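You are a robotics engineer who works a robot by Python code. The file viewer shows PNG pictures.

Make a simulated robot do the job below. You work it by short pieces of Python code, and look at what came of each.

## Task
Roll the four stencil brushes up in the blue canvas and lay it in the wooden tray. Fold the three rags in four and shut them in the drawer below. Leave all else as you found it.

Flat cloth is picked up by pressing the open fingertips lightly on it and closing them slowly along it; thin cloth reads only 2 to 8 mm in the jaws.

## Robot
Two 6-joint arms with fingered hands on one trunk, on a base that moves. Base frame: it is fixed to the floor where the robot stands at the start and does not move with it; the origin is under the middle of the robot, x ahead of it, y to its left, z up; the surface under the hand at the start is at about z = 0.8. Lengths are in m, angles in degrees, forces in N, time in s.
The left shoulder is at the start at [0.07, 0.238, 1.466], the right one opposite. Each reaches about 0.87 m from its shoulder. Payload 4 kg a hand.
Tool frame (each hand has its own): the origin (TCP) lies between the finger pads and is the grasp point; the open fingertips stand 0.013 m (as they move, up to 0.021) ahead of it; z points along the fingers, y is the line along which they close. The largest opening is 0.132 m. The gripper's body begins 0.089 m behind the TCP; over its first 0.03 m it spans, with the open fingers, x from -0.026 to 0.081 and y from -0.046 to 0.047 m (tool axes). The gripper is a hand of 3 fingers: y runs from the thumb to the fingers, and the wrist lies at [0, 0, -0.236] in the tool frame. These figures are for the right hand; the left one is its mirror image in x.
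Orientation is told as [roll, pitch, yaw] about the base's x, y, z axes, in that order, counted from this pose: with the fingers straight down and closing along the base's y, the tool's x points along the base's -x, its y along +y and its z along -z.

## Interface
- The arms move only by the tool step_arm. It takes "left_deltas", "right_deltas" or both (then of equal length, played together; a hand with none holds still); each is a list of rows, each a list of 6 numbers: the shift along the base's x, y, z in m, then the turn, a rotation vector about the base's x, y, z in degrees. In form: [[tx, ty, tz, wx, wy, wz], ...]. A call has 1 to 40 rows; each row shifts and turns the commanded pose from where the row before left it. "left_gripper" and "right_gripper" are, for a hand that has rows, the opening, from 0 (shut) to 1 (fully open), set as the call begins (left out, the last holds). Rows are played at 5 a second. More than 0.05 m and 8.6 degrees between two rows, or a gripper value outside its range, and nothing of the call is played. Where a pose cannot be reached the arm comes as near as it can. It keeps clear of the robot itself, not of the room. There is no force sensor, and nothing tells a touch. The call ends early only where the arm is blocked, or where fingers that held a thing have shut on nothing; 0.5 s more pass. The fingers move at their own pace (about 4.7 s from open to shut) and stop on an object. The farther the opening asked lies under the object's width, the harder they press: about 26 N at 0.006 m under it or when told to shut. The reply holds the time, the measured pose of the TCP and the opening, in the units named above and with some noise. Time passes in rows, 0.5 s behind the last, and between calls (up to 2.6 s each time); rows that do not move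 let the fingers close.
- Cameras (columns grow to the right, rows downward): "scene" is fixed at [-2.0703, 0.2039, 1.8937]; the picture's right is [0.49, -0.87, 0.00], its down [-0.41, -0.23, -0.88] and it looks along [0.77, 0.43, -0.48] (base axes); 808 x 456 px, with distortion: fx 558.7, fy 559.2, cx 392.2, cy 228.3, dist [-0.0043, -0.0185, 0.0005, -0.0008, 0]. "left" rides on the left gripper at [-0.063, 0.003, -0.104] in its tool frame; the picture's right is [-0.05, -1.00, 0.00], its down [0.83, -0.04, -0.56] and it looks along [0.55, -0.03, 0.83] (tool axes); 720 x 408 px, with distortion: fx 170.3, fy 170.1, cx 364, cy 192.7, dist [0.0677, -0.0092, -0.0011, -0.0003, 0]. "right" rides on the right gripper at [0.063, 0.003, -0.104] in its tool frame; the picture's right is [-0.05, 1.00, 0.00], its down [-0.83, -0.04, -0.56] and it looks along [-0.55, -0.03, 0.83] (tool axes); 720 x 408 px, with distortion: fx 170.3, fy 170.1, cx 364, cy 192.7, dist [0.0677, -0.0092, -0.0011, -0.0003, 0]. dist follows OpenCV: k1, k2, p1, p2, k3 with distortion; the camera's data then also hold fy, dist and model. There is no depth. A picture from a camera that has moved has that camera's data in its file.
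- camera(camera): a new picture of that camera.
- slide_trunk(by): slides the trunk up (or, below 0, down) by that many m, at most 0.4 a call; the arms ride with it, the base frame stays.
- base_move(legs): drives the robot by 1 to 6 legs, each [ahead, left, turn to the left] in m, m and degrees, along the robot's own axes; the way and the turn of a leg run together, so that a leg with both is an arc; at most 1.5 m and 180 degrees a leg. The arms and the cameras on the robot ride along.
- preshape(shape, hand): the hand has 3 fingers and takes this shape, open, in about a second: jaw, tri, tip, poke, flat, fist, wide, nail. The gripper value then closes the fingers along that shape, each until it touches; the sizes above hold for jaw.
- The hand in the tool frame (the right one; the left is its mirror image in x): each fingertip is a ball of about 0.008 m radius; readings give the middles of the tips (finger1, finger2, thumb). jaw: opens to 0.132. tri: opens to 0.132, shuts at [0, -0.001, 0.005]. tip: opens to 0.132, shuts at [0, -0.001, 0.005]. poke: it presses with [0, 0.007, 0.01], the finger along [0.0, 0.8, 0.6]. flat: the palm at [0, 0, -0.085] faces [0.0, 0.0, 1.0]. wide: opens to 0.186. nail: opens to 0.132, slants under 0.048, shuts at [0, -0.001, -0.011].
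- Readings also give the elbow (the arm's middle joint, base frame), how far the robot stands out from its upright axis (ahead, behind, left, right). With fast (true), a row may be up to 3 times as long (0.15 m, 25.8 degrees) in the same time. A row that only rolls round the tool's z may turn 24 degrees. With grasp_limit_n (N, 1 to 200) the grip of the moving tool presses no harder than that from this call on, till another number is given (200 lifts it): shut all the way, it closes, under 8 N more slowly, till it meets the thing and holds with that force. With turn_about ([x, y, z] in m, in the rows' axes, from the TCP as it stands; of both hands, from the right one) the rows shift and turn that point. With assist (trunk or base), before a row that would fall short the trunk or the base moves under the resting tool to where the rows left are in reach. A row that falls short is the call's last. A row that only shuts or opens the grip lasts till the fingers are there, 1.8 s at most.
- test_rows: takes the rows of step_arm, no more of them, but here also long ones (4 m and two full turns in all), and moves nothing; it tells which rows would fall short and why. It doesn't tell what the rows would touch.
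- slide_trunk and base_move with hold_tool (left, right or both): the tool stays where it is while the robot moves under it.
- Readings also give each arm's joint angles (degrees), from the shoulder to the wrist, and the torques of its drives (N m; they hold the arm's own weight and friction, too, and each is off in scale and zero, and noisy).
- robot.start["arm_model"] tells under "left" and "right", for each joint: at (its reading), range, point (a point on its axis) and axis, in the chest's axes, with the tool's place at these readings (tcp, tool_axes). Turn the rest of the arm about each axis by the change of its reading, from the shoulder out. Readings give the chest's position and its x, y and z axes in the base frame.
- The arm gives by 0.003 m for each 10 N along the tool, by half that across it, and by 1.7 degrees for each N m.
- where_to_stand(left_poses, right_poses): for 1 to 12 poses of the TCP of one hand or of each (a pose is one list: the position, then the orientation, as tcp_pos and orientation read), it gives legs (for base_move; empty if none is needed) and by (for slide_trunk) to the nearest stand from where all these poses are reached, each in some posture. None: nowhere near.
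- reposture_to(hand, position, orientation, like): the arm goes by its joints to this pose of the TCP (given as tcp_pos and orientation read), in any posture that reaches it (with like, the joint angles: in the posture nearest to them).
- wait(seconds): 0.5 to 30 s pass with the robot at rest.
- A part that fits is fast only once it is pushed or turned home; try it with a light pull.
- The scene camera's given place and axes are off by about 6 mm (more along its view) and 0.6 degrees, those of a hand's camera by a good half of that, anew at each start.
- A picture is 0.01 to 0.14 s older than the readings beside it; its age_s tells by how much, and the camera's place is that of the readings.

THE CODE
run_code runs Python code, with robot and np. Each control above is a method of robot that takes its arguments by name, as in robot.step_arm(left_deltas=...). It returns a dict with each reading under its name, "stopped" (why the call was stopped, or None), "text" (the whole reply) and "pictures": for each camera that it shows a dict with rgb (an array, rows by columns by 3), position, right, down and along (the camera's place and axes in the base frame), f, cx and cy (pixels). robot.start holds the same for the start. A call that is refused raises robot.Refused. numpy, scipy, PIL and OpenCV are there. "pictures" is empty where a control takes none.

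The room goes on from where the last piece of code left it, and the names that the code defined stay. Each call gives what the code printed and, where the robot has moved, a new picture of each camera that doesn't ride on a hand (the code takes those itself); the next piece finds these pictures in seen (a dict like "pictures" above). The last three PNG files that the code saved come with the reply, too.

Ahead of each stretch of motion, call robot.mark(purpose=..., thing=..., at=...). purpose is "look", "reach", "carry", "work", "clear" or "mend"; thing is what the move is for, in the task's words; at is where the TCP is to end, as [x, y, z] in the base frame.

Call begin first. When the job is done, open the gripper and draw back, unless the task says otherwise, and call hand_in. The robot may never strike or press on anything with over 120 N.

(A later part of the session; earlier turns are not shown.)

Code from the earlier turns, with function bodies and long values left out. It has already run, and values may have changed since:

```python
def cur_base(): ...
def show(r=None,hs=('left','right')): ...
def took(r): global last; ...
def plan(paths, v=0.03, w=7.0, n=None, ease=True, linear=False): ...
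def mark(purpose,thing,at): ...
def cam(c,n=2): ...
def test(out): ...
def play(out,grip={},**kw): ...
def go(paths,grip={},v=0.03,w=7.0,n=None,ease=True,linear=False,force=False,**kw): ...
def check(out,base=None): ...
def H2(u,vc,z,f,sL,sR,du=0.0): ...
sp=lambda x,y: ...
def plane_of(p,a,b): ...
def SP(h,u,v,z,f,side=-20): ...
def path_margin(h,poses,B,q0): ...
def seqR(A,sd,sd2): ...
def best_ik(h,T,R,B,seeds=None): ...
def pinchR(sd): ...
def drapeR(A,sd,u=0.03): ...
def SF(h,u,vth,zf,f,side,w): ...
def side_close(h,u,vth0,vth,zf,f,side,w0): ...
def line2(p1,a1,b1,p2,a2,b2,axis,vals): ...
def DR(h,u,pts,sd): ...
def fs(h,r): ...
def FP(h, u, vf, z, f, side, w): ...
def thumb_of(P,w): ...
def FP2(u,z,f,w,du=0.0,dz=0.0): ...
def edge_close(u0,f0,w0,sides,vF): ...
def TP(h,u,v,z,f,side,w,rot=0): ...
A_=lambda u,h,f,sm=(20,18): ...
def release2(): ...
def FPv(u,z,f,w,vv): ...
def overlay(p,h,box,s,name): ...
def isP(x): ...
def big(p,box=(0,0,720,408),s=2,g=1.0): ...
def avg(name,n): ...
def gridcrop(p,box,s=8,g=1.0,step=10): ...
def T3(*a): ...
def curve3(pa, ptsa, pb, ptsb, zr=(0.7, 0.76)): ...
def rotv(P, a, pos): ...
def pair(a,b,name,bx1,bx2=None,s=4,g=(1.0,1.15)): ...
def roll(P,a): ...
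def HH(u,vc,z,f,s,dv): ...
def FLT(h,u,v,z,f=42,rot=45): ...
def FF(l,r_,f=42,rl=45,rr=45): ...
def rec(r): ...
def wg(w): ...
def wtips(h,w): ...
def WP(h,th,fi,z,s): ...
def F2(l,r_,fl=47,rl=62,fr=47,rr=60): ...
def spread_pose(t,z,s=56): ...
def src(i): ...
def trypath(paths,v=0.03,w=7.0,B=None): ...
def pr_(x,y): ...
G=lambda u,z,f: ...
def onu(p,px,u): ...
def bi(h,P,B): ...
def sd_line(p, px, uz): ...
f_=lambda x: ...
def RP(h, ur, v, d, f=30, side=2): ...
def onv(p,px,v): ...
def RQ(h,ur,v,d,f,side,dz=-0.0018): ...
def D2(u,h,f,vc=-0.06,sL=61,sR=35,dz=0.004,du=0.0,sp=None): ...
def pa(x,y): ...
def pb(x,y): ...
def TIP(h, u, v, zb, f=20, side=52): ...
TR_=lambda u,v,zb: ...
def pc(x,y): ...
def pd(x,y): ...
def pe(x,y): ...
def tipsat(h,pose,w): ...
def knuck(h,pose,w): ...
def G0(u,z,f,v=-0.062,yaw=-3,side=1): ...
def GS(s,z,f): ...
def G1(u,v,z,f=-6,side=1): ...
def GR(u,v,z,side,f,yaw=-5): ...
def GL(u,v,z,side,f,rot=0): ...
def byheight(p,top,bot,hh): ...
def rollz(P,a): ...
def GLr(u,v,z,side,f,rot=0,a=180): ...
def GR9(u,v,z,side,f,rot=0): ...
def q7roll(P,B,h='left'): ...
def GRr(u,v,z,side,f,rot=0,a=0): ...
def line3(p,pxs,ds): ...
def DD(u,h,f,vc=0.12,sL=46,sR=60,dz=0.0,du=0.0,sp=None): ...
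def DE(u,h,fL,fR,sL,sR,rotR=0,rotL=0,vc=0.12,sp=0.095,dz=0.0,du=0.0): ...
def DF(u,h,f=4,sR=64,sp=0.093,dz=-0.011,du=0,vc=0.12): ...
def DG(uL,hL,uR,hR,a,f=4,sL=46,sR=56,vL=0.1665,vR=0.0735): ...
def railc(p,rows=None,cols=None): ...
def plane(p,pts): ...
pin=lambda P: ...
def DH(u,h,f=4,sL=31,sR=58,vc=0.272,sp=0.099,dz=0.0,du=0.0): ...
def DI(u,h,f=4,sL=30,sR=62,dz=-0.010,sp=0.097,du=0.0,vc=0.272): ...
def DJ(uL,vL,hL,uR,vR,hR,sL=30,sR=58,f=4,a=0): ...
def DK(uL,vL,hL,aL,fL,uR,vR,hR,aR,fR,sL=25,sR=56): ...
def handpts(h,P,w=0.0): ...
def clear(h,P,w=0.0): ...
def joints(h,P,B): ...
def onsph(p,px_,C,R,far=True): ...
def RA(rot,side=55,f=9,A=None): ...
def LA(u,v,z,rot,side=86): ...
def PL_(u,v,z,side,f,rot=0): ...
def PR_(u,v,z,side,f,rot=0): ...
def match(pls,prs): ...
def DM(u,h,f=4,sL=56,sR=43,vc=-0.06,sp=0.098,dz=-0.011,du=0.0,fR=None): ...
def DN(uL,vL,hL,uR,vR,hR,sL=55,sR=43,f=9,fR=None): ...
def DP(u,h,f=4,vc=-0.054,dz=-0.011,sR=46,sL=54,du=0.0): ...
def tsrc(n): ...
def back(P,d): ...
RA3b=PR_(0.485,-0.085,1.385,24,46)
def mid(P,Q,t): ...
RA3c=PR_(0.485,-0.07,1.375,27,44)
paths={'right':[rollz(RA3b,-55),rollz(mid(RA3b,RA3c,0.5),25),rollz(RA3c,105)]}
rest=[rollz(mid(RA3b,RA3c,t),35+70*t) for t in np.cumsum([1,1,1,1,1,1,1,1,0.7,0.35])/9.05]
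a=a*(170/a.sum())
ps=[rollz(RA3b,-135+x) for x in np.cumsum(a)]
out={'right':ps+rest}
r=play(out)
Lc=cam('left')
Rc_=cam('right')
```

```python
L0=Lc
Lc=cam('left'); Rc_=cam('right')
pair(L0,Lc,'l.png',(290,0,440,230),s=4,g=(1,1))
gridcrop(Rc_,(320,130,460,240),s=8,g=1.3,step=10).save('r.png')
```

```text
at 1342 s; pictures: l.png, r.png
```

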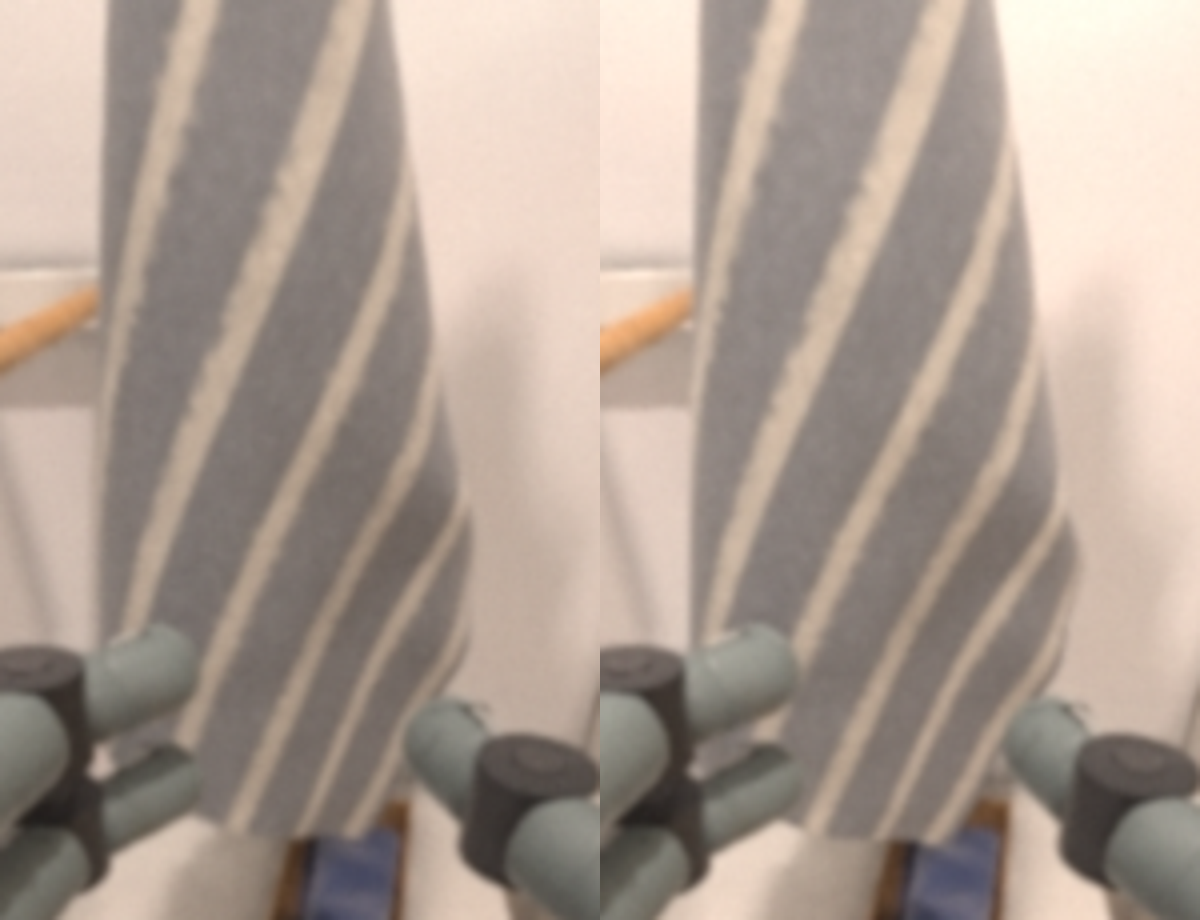

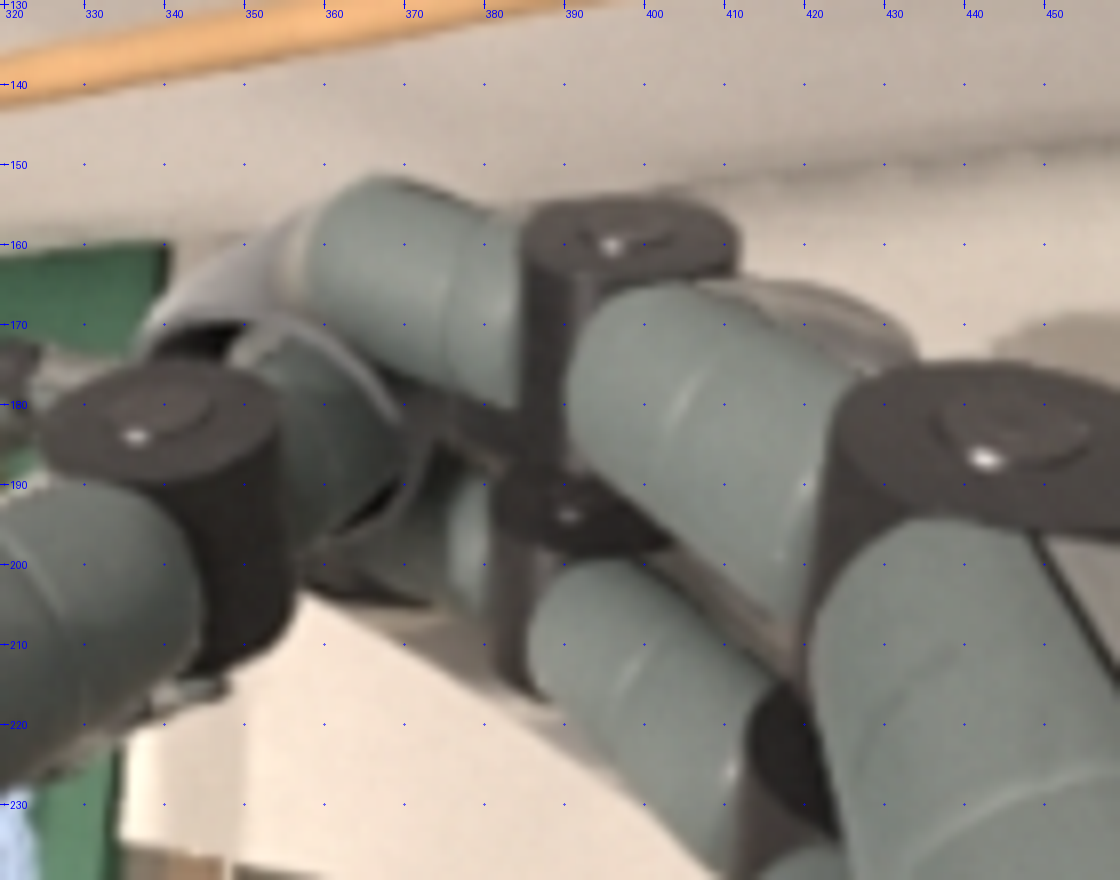

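```python
L0=Lc
r=took(robot.wait(seconds=12))
Lc=cam('left'); Rc_=cam('right')
pair(L0,Lc,'l.png',(290,0,440,230),s=4,g=(1,1))
```

```text
at 1357 s; pictures: scene, l.png
```

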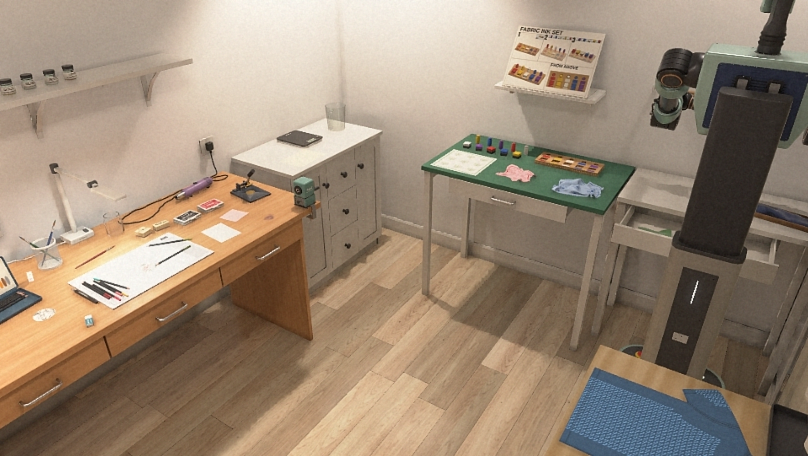

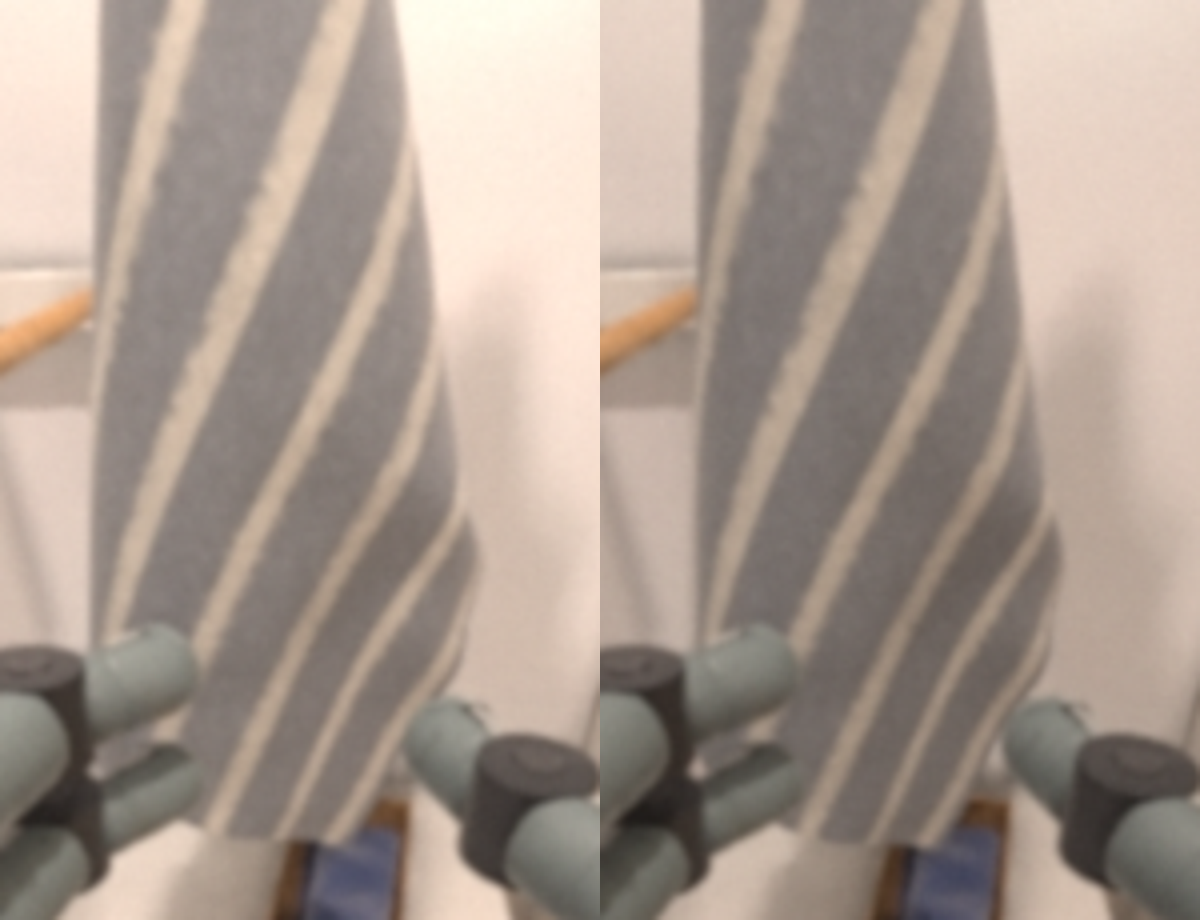

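```python
L0=Lc
RA3d=PR_(0.485,-0.085,1.375,20,50)
print(joints('right',rollz(RA3d,163),cur_base()))
mark('mend','grey rag',RA3d[0])
r=go({'right':[rollz(RA3d,163)]},w=8.0)
r=took(robot.wait(seconds=5))
Lc=cam('left'); Rc_=cam('right')
pair(L0,Lc,'l.png',(290,0,440,230),s=4,g=(1,1)); big(Rc_,g=1.1).save('r.png')
```

```text
(np.float64(5.9), [42, -7, 0, 116, 14, -107, 166], np.float64(-0.193), np.float64(-0.123))
check right rows 10 min margin 5.9 at 9 worst err 0.0000 q end [  42.   -7.    0.  116.   14. -107.  166.]
t 1359.4 stopped None base [-0.14, 0.0557, -4.3] chest z 1.4592
right uvz [ 0.4819 -0.0871  1.3781] err mm [ 0.5 -0.4  0.1] rot err [ 0.2  0.  -0. ] w 0.0 q [41.9, -5.7, 0.0, 115.9, 15.1, -107.2, 166.9] tq [15.78, -0.22, -0.19, 3.81, 0.25, 0.83, 0.08]
at 1365 s; pictures: scene, l.png, r.png
```

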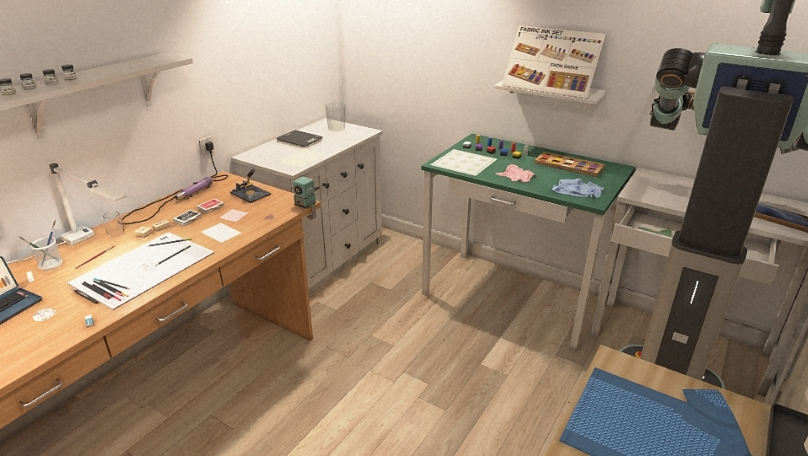

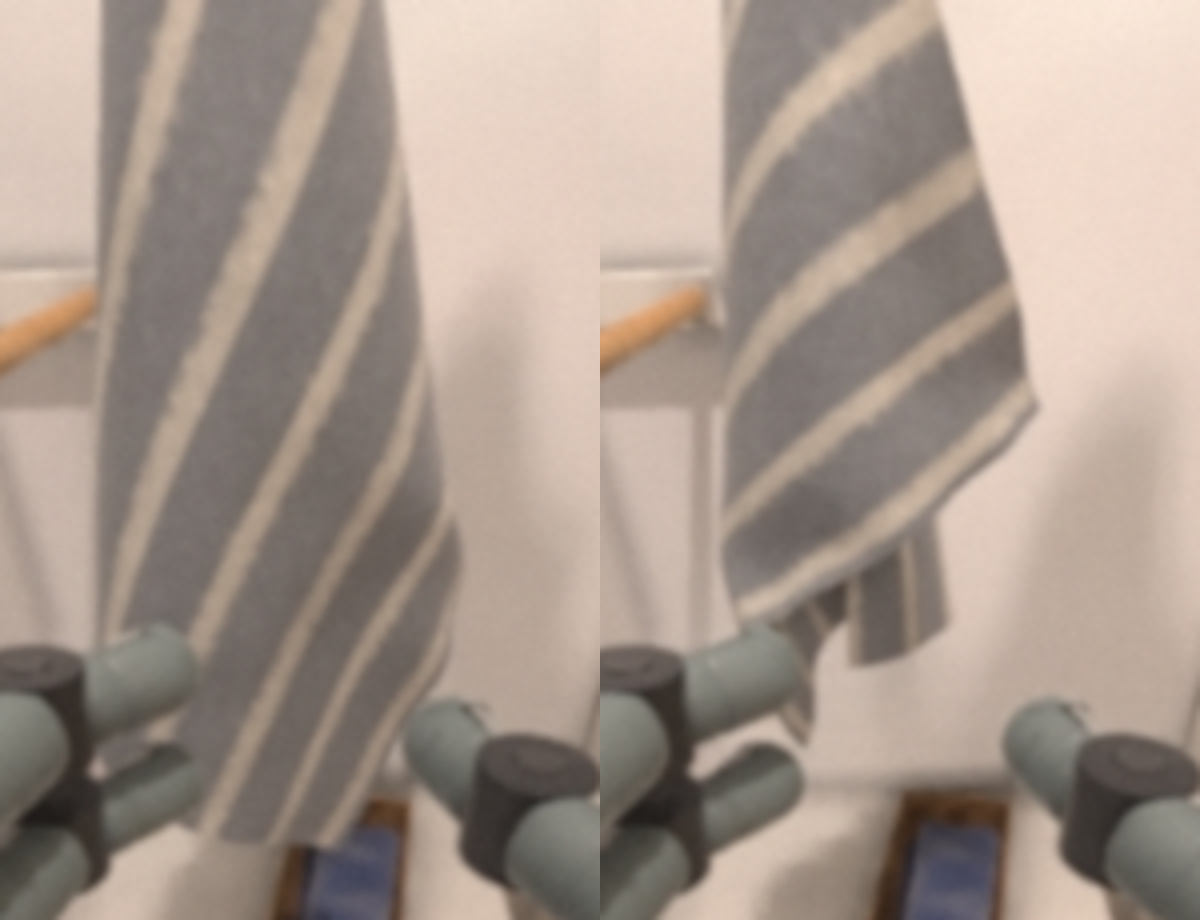

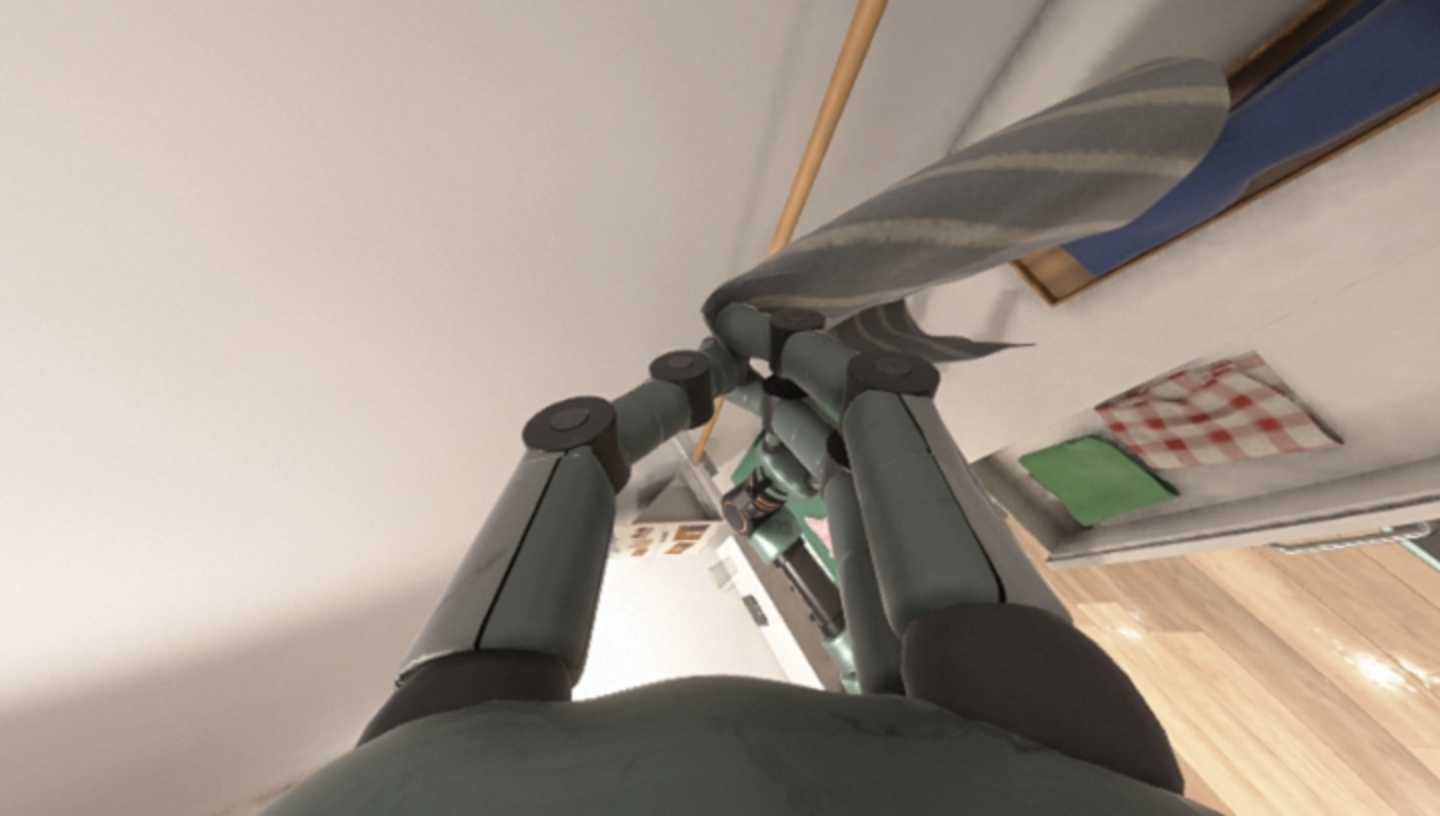

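```python
Lc=cam('left'); Rc_=cam('right')
gridcrop(Lc,(300,0,440,200),s=6,g=1.0,step=10).save('l.png')
gridcrop(Rc_,(400,120,540,200),s=9,g=1.4,step=10).save('r.png')
```

```text
at 1368 s; pictures: l.png, r.png
```

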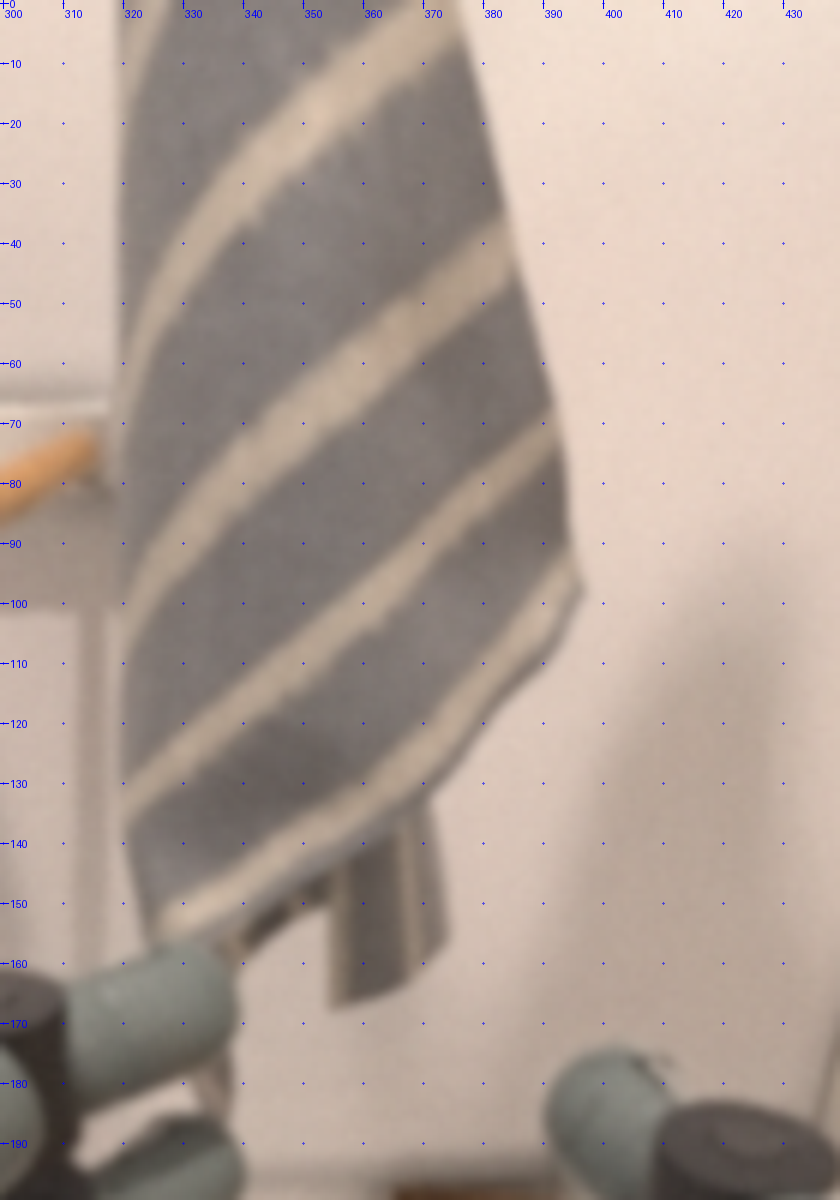

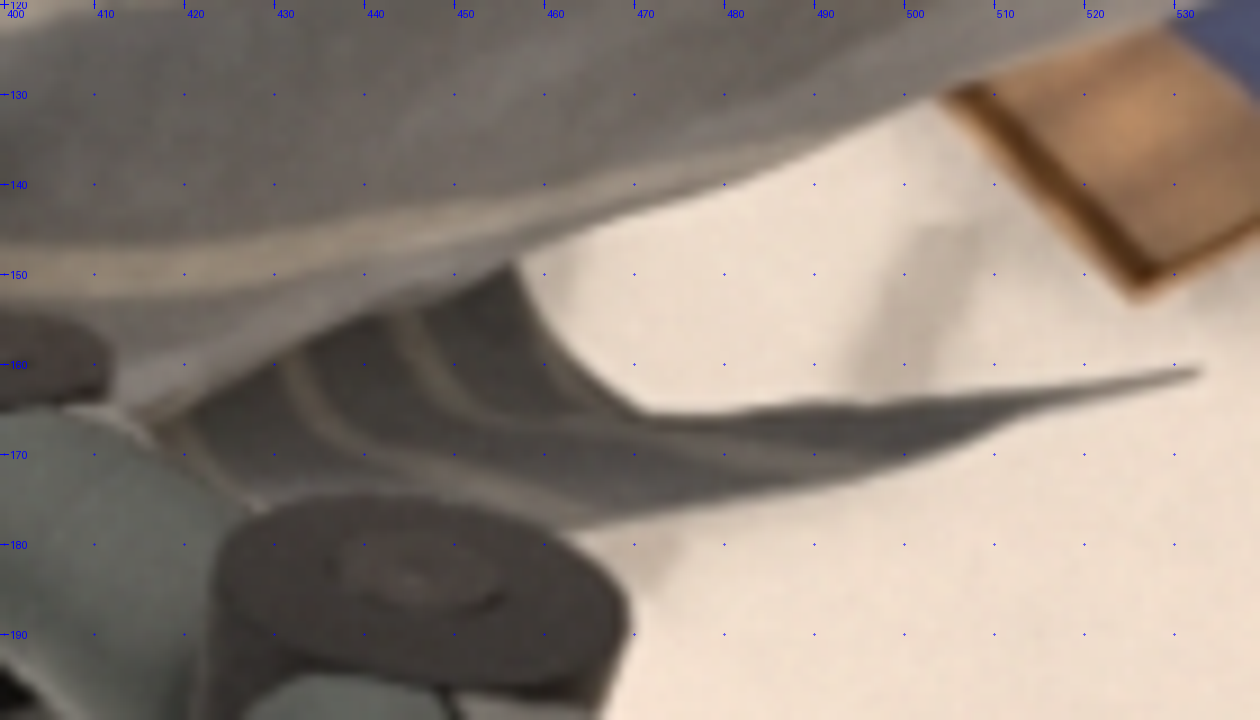

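```python
print('FL',T3((Lc,(397,98)),(Rc_,(533,161))))
print('stripe2 at hem',T3((Lc,(392,70)),(Rc_,(497,172))))
print('stripe3 at hem',T3((Lc,(384,41)),(Rc_,(464,178))))
print('side edge',T3((Lc,(340,150)),(Rc_,(471,165))),T3((Lc,(360,140)),(Rc_,(485,165))),T3((Lc,(325,157)),(Rc_,(457,149))))
L0=Lc;R0_=Rc_
r=took(robot.wait(seconds=3))
Lc=cam('left'); Rc_=cam('right')
pair(L0,Lc,'l.png',(300,0,440,200),s=4,g=(1,1)); gridcrop(Rc_,(400,120,560,200),s=8,g=1.4,step=10).save('r.png')
```

```text
FL (array([ 0.4285, -0.0962,  1.2128]), [[0.4, -0.0], [-0.5, -0.5]])
stripe2 at hem (array([ 0.4392, -0.0847,  1.2458]), [[0.7, -0.1], [-0.7, -0.7]])
stripe3 at hem (array([ 0.4516, -0.0744,  1.2721]), [[0.4, 0.0], [-0.3, -0.3]])
side edge (array([ 0.4902, -0.027 ,  1.1664]), [[14.7, 1.6], [-11.8, -6.8]]) (array([ 0.4702, -0.0456,  1.1731]), [[9.4, 0.6], [-8.2, -5.9]]) (array([ 0.5184, -0.0267,  1.1565]), [[9.8, 1.9], [-7.7, -3.6]])
at 1373 s; pictures: scene, l.png, r.png
```

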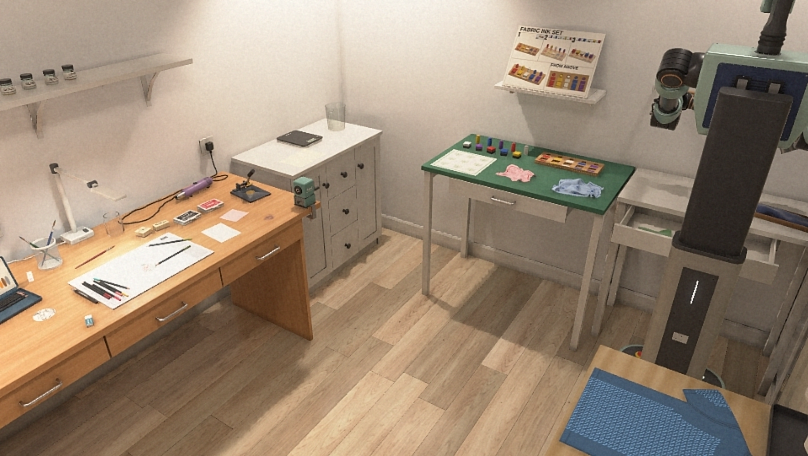

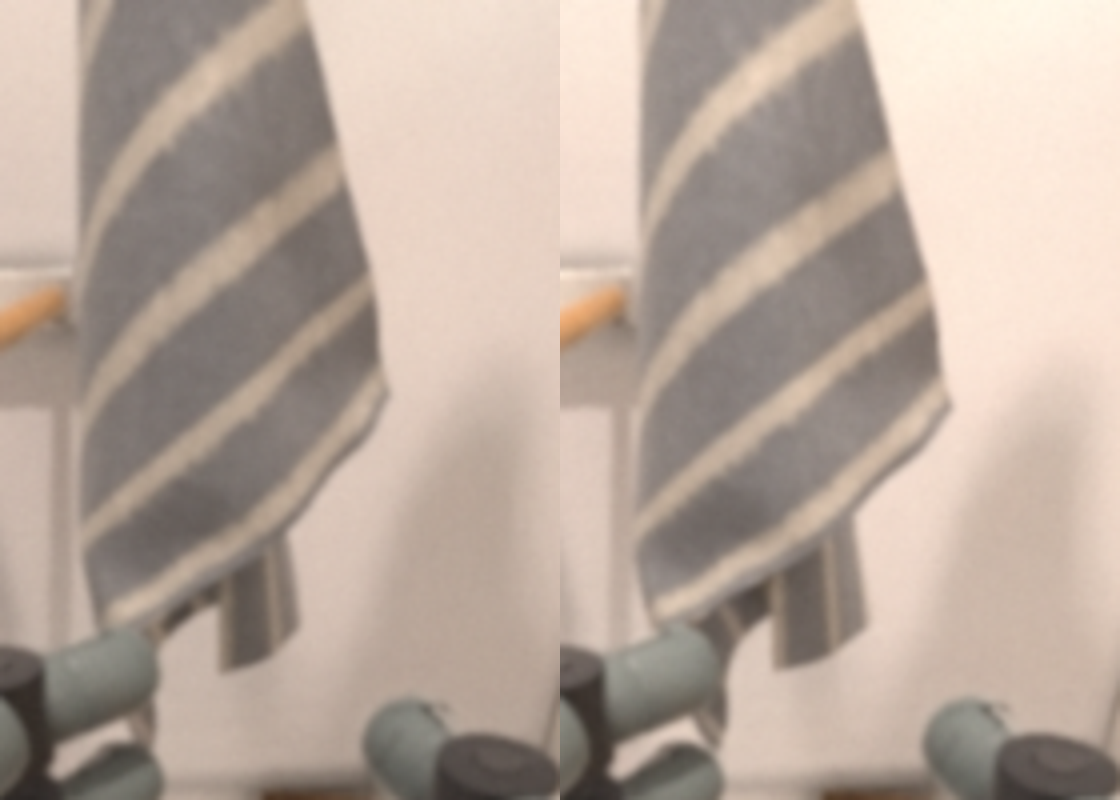

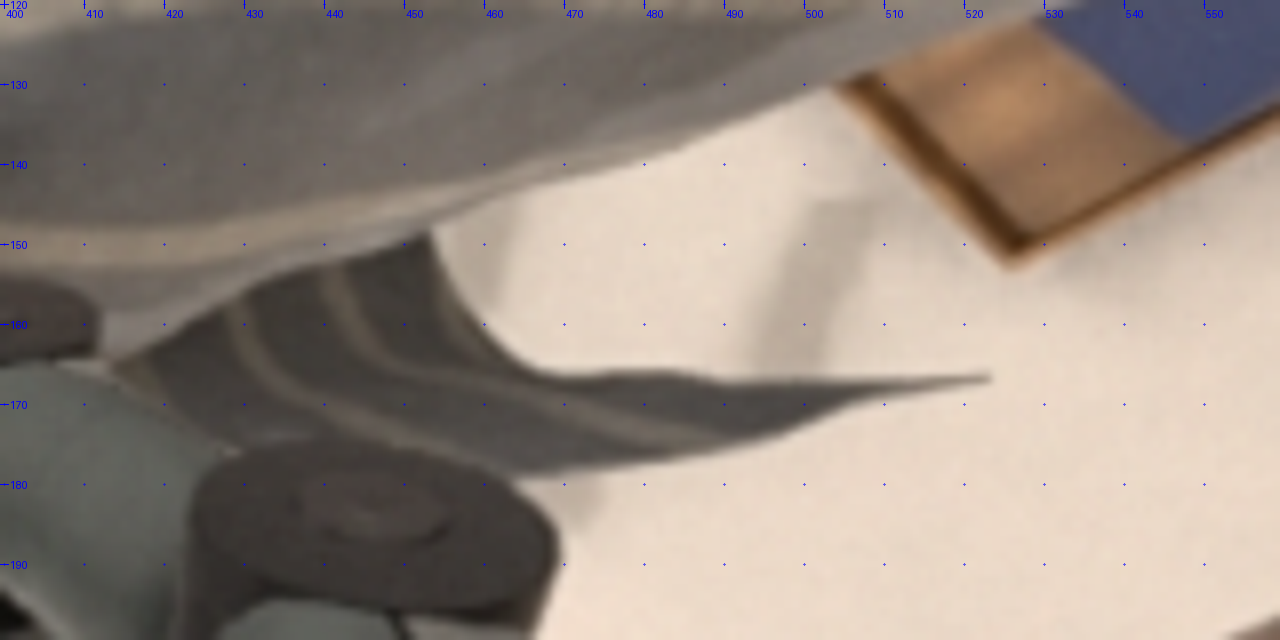

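```python
RA4=rollz(PR_(0.485,-0.085,1.245,19,25),155)
LB4=PL_(0.455,0.085,1.055,84,3,12)
print(joints('right',RA4,cur_base()),joints('left',LB4,cur_base()))
mark('mend','grey rag',RA4[0])
r=go({'right':[RA4],'left':[LB4]},v=0.022,w=5.0)
r=took(robot.wait(seconds=5))
Lc=cam('left'); Rc_=cam('right')
big(Lc).save('l.png'); big(Rc_,g=1.1).save('r.png')
```

```text
(np.float64(2.7), [40, -5, 0, 98, 15, -112, 162], np.float64(-0.193), np.float64(-0.123)) (np.float64(16.4), [29, 4, 0, 45, 90, -79, -18], np.float64(0.213), np.float64(0.32))
check right rows 9 min margin 2.7 at 8 worst err 0.0001 q end [  40.   -5.    0.   98.   15. -112.  162.]
check left rows 9 min margin 16.4 at 8 worst err 0.0001 q end [ 29.   4.   0.  45.  90. -79. -18.]
t 1375.4 stopped None base [-0.14, 0.0557, -4.3] chest z 1.4592
right uvz [ 0.4835 -0.0867  1.2493] err mm [ 0.5 -0.1  0. ] rot err [-0.1 -0.1  0. ] w 0.0 q [40.4, -4.8, 0.0, 98.4, 15.4, -112.5, 162.4] tq [16.65, -1.24, -0.17, 5.68, 0.16, 0.39, 0.02]
left uvz [0.4534 0.0889 1.0556] err mm [-0.5 -0.9  0.1] rot err [-0.2  0.  -0.1] w 0.0356 q [28.9, 3.3, 0.0, 45.7, 90.0, -79.1, -17.7] tq [13.52, 0.41, 0.36, 5.55, 0.81, -0.23, 0.14]
at 1380 s; pictures: scene, l.png, r.png
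```

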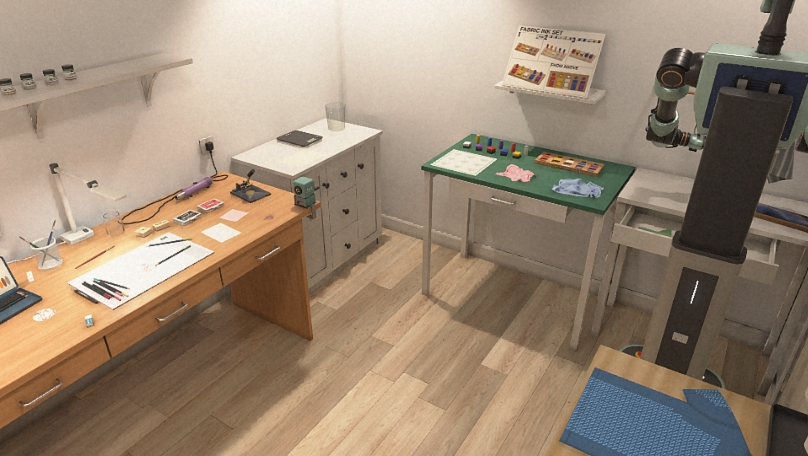

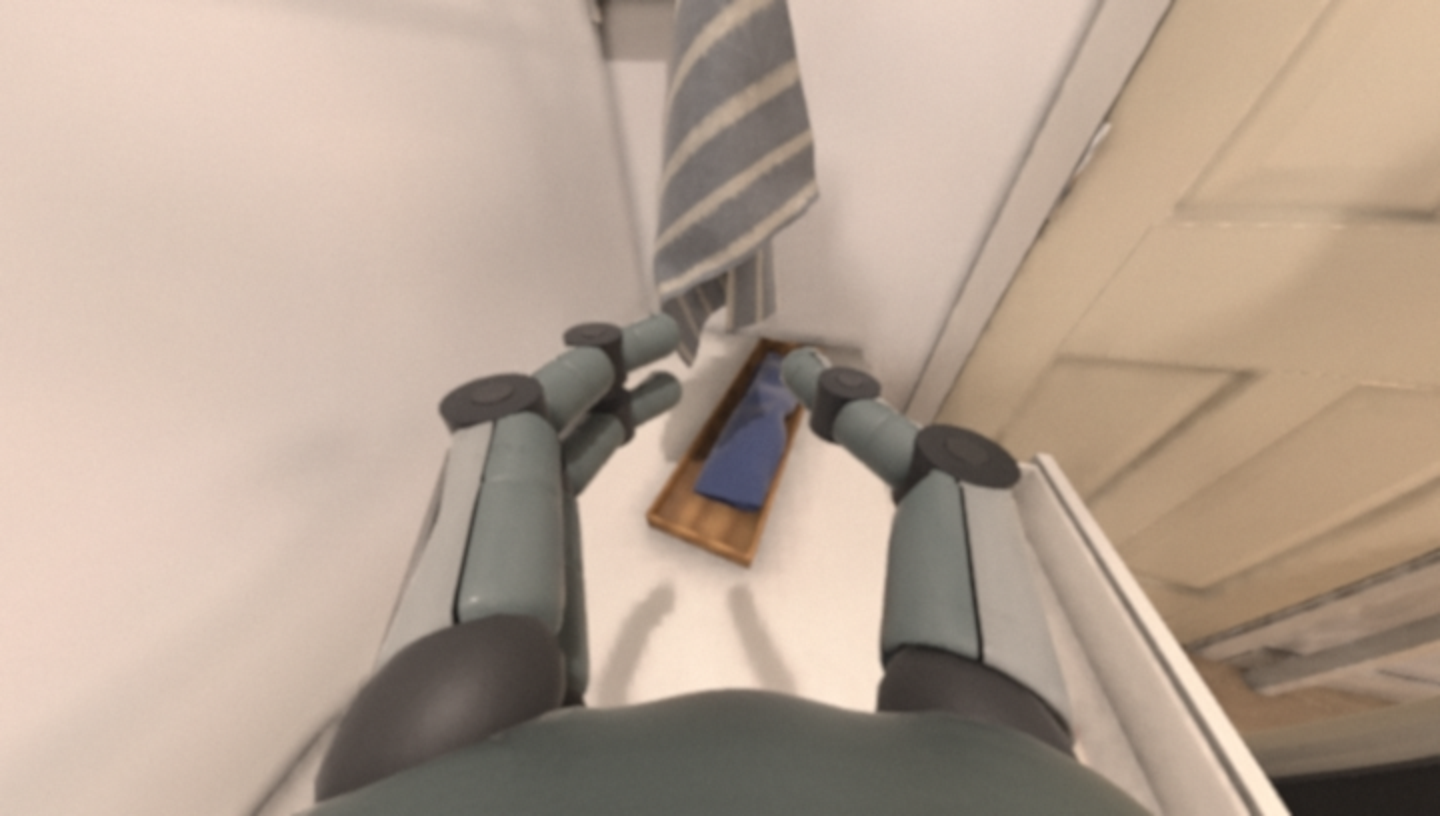

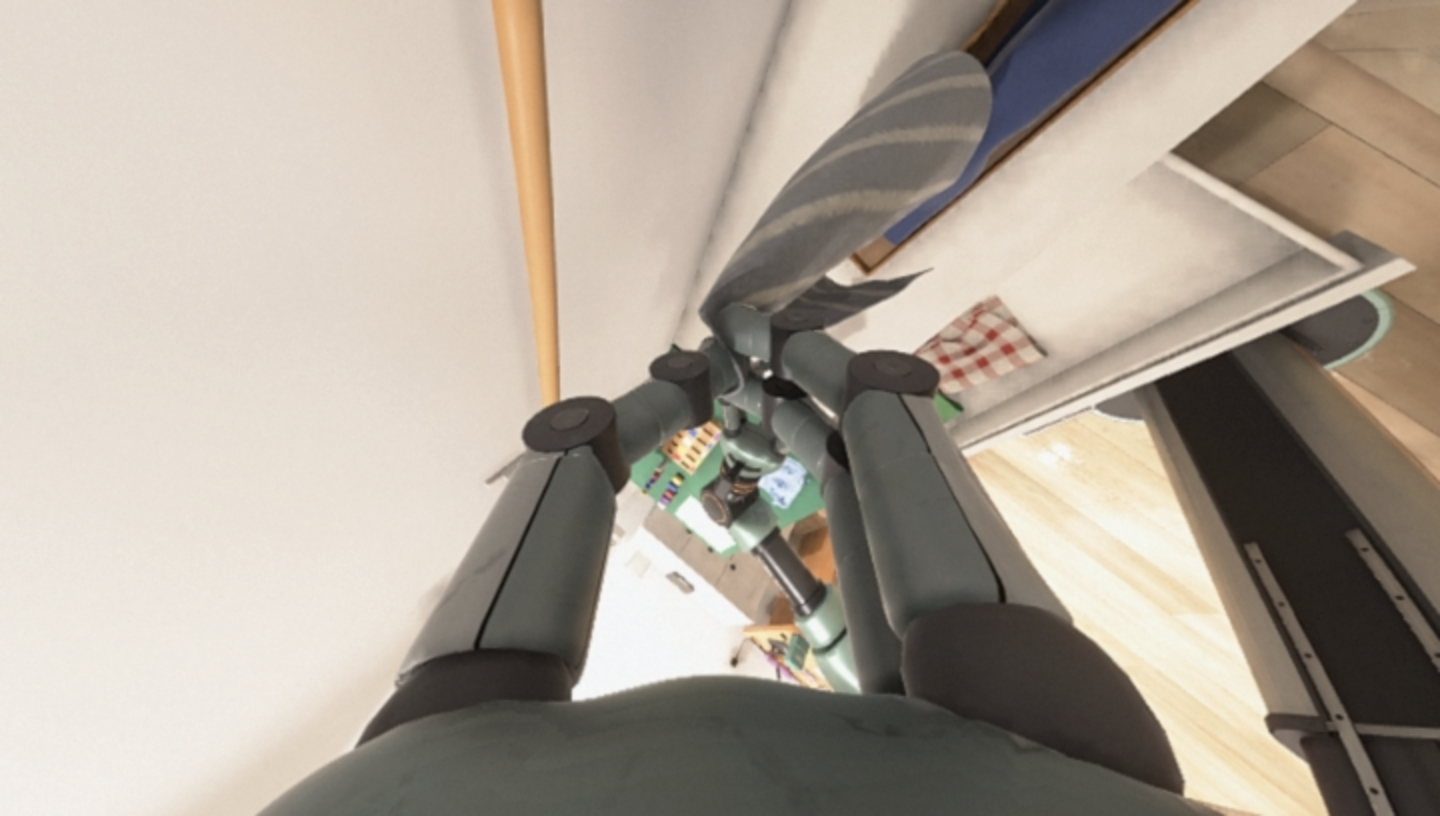

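```python
Q1=rollz(PR_(0.50,-0.15,1.35,15,43),158); Q2=rollz(PR_(0.545,-0.185,1.41,14,52),160); Q3=rollz(PR_(0.572,-0.18,1.415,14,53),160); Q4=rollz(PR_(0.574,-0.07,1.415,24,52),160)
L1=PL_(0.47,0.09,1.17,84,3,12); L2=PL_(0.485,0.10,1.225,84,3,12); L3=PL_(0.49,0.105,1.235,84,3,12); L4=PL_(0.495,0.11,1.24,84,3,12)
for P in (Q1,Q2,Q3,Q4): print(joints('right',P,cur_base()))
for P in (L1,L4): print(joints('left',P,cur_base()))
print(trypath({'right':[Q1,Q2,Q3],'left':[L1,L2,L4]},v=0.025))
```

```text
(np.float64(5.9), [44, 5, 0, 109, 21, -109, 165], np.float64(-0.218), np.float64(-0.123))
(np.float64(7.2), [51, 10, 0, 102, 25, -100, 165], np.float64(-0.251), np.float64(-0.123))
(np.float64(9.5), [54, 8, 0, 96, 22, -97, 163], np.float64(-0.242), np.float64(-0.123))
(np.float64(9.9), [55, -4, 0, 93, 20, -95, 162], np.float64(-0.193), np.float64(-0.123))
(np.float64(17.3), [28, 5, 0, 68, 87, -80, 4], np.float64(0.213), np.float64(0.324))
(np.float64(22.0), [34, 8, 0, 70, 88, -82, 13], np.float64(0.213), np.float64(0.345))
check right rows 12 min margin 2.4 at 1 worst err 0.0000 q end [ 54.   8.   0.  96.  22. -97. 163.]
check left rows 12 min margin 16.0 at 1 worst err 0.0001 q end [ 34.   8.   0.  70.  88. -82.  13.]
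True
at 1380 s; pictures: none, as the robot has not moved
```

```python
mark('mend','grey rag',Q3[0])
r=go({'right':[Q1,Q2,Q3],'left':[L1,L2,L4]},v=0.025)
Lc=cam('left'); Rc_=cam('right')
big(Lc).save('l.png'); big(Rc_,g=1.1).save('r.png')
```

```text
check right rows 12 min margin 2.4 at 1 worst err 0.0000 q end [ 54.   8.   0.  96.  22. -97. 163.]
check left rows 12 min margin 16.0 at 1 worst err 0.0001 q end [ 34.   8.   0.  70.  88. -82.  13.]
t 1383.3 stopped None base [-0.14, 0.0557, -4.3] chest z 1.4592
right uvz [ 0.5688 -0.1816  1.4176] err mm [ 0.7 -0.4 -0.3] rot err [-0.1 -0.  -0. ] w 0.0 q [54.1, 8.9, 0.0, 96.4, 22.9, -96.7, 162.7] tq [17.31, 1.32, -0.15, 5.15, 0.0, 0.91, -0.03]
left uvz [0.4938 0.114  1.2407] err mm [-0.1 -0.8  0.2] rot err [-0.1  0.1 -0.1] w 0.0356 q [34.5, 7.3, 0.0, 70.5, 88.0, -82.4, 13.0] tq [15.1, 1.23, 0.31, 5.88, 0.9, 0.26, 0.09]
at 1384 s; pictures: scene, l.png, r.png
```

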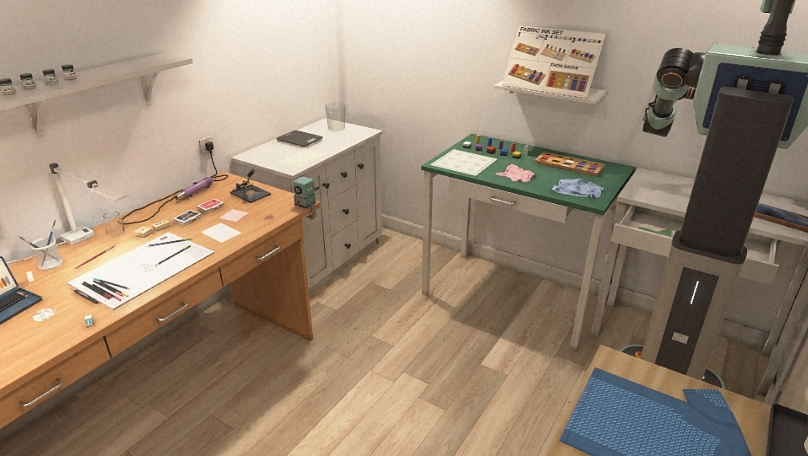

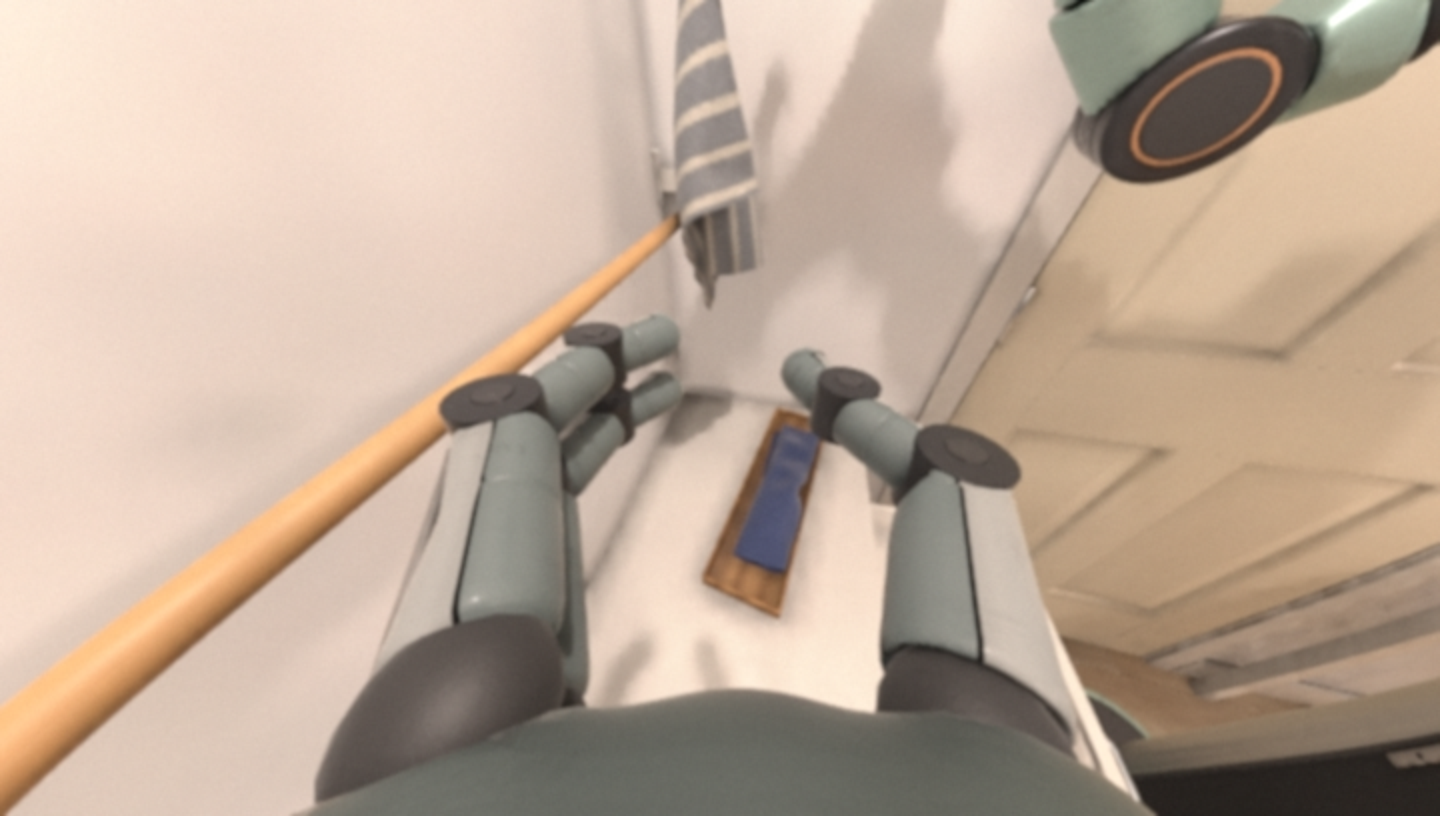

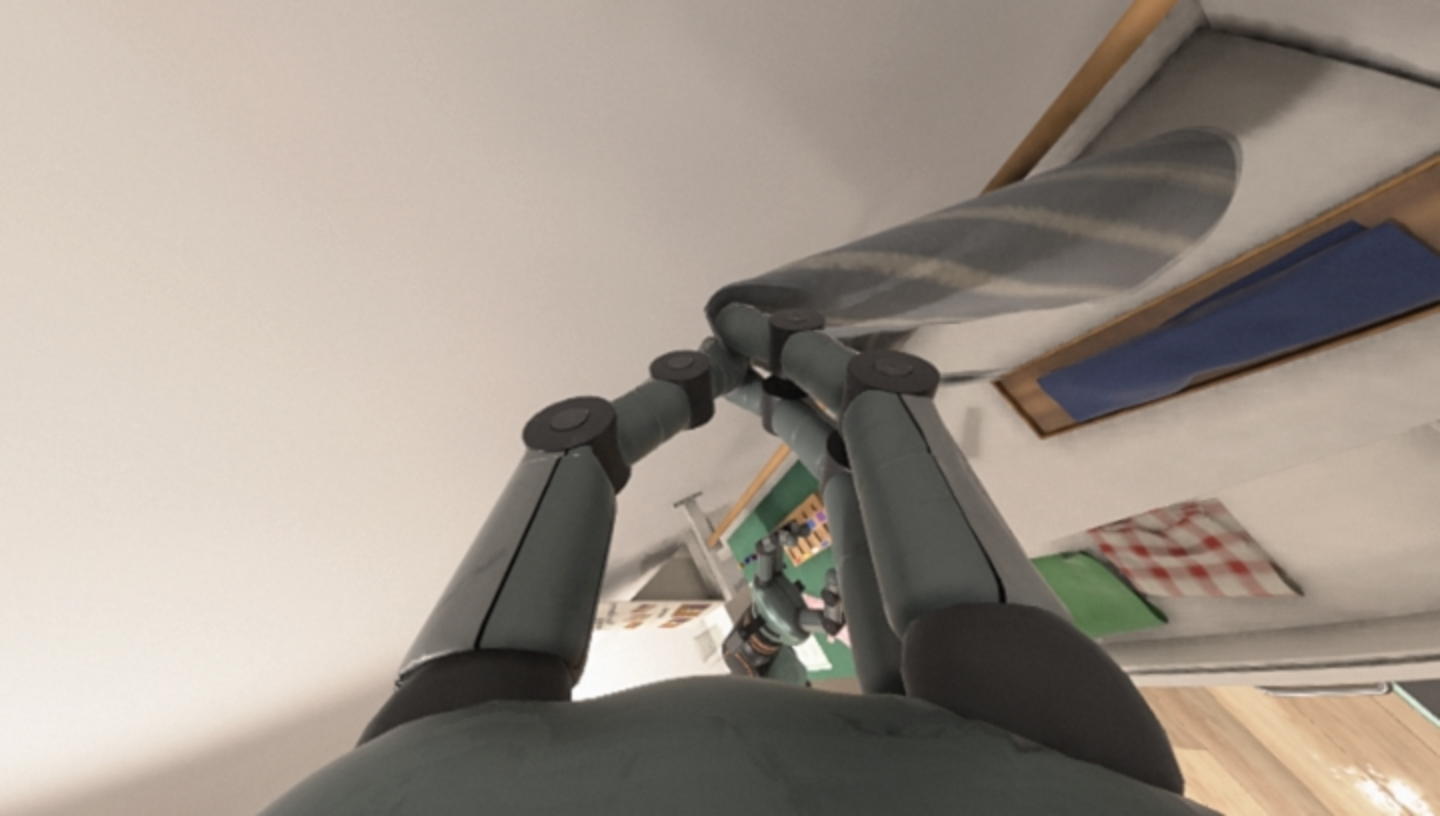

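```python
Q4=rollz(PR_(0.582,-0.07,1.408,23,52),160)
mark('mend','grey rag',Q4[0])
r=go({'right':[Q4]},v=0.011)
Lc=cam('left'); Rc_=cam('right')
big(Lc).save('l.png'); big(Rc_,g=1.1).save('r.png')
```

```text
check right rows 12 min margin 9.5 at 0 worst err 0.0001 q end [ 55.  -5.   0.  91.  18. -94. 161.]
t 1386.3 stopped None base [-0.14, 0.0557, -4.3] chest z 1.4592
right uvz [ 0.5789 -0.0718  1.4101] err mm [ 0.5  0.2 -0.7] rot err [-0.4  0.2 -0.1] w 0.0 q [55.0, -4.3, 0.0, 91.5, 18.3, -94.2, 161.5] tq [18.85, -0.52, -0.24, 5.08, 0.31, 0.87, -0.02]
at 1387 s; pictures: scene, l.png, r.png
```

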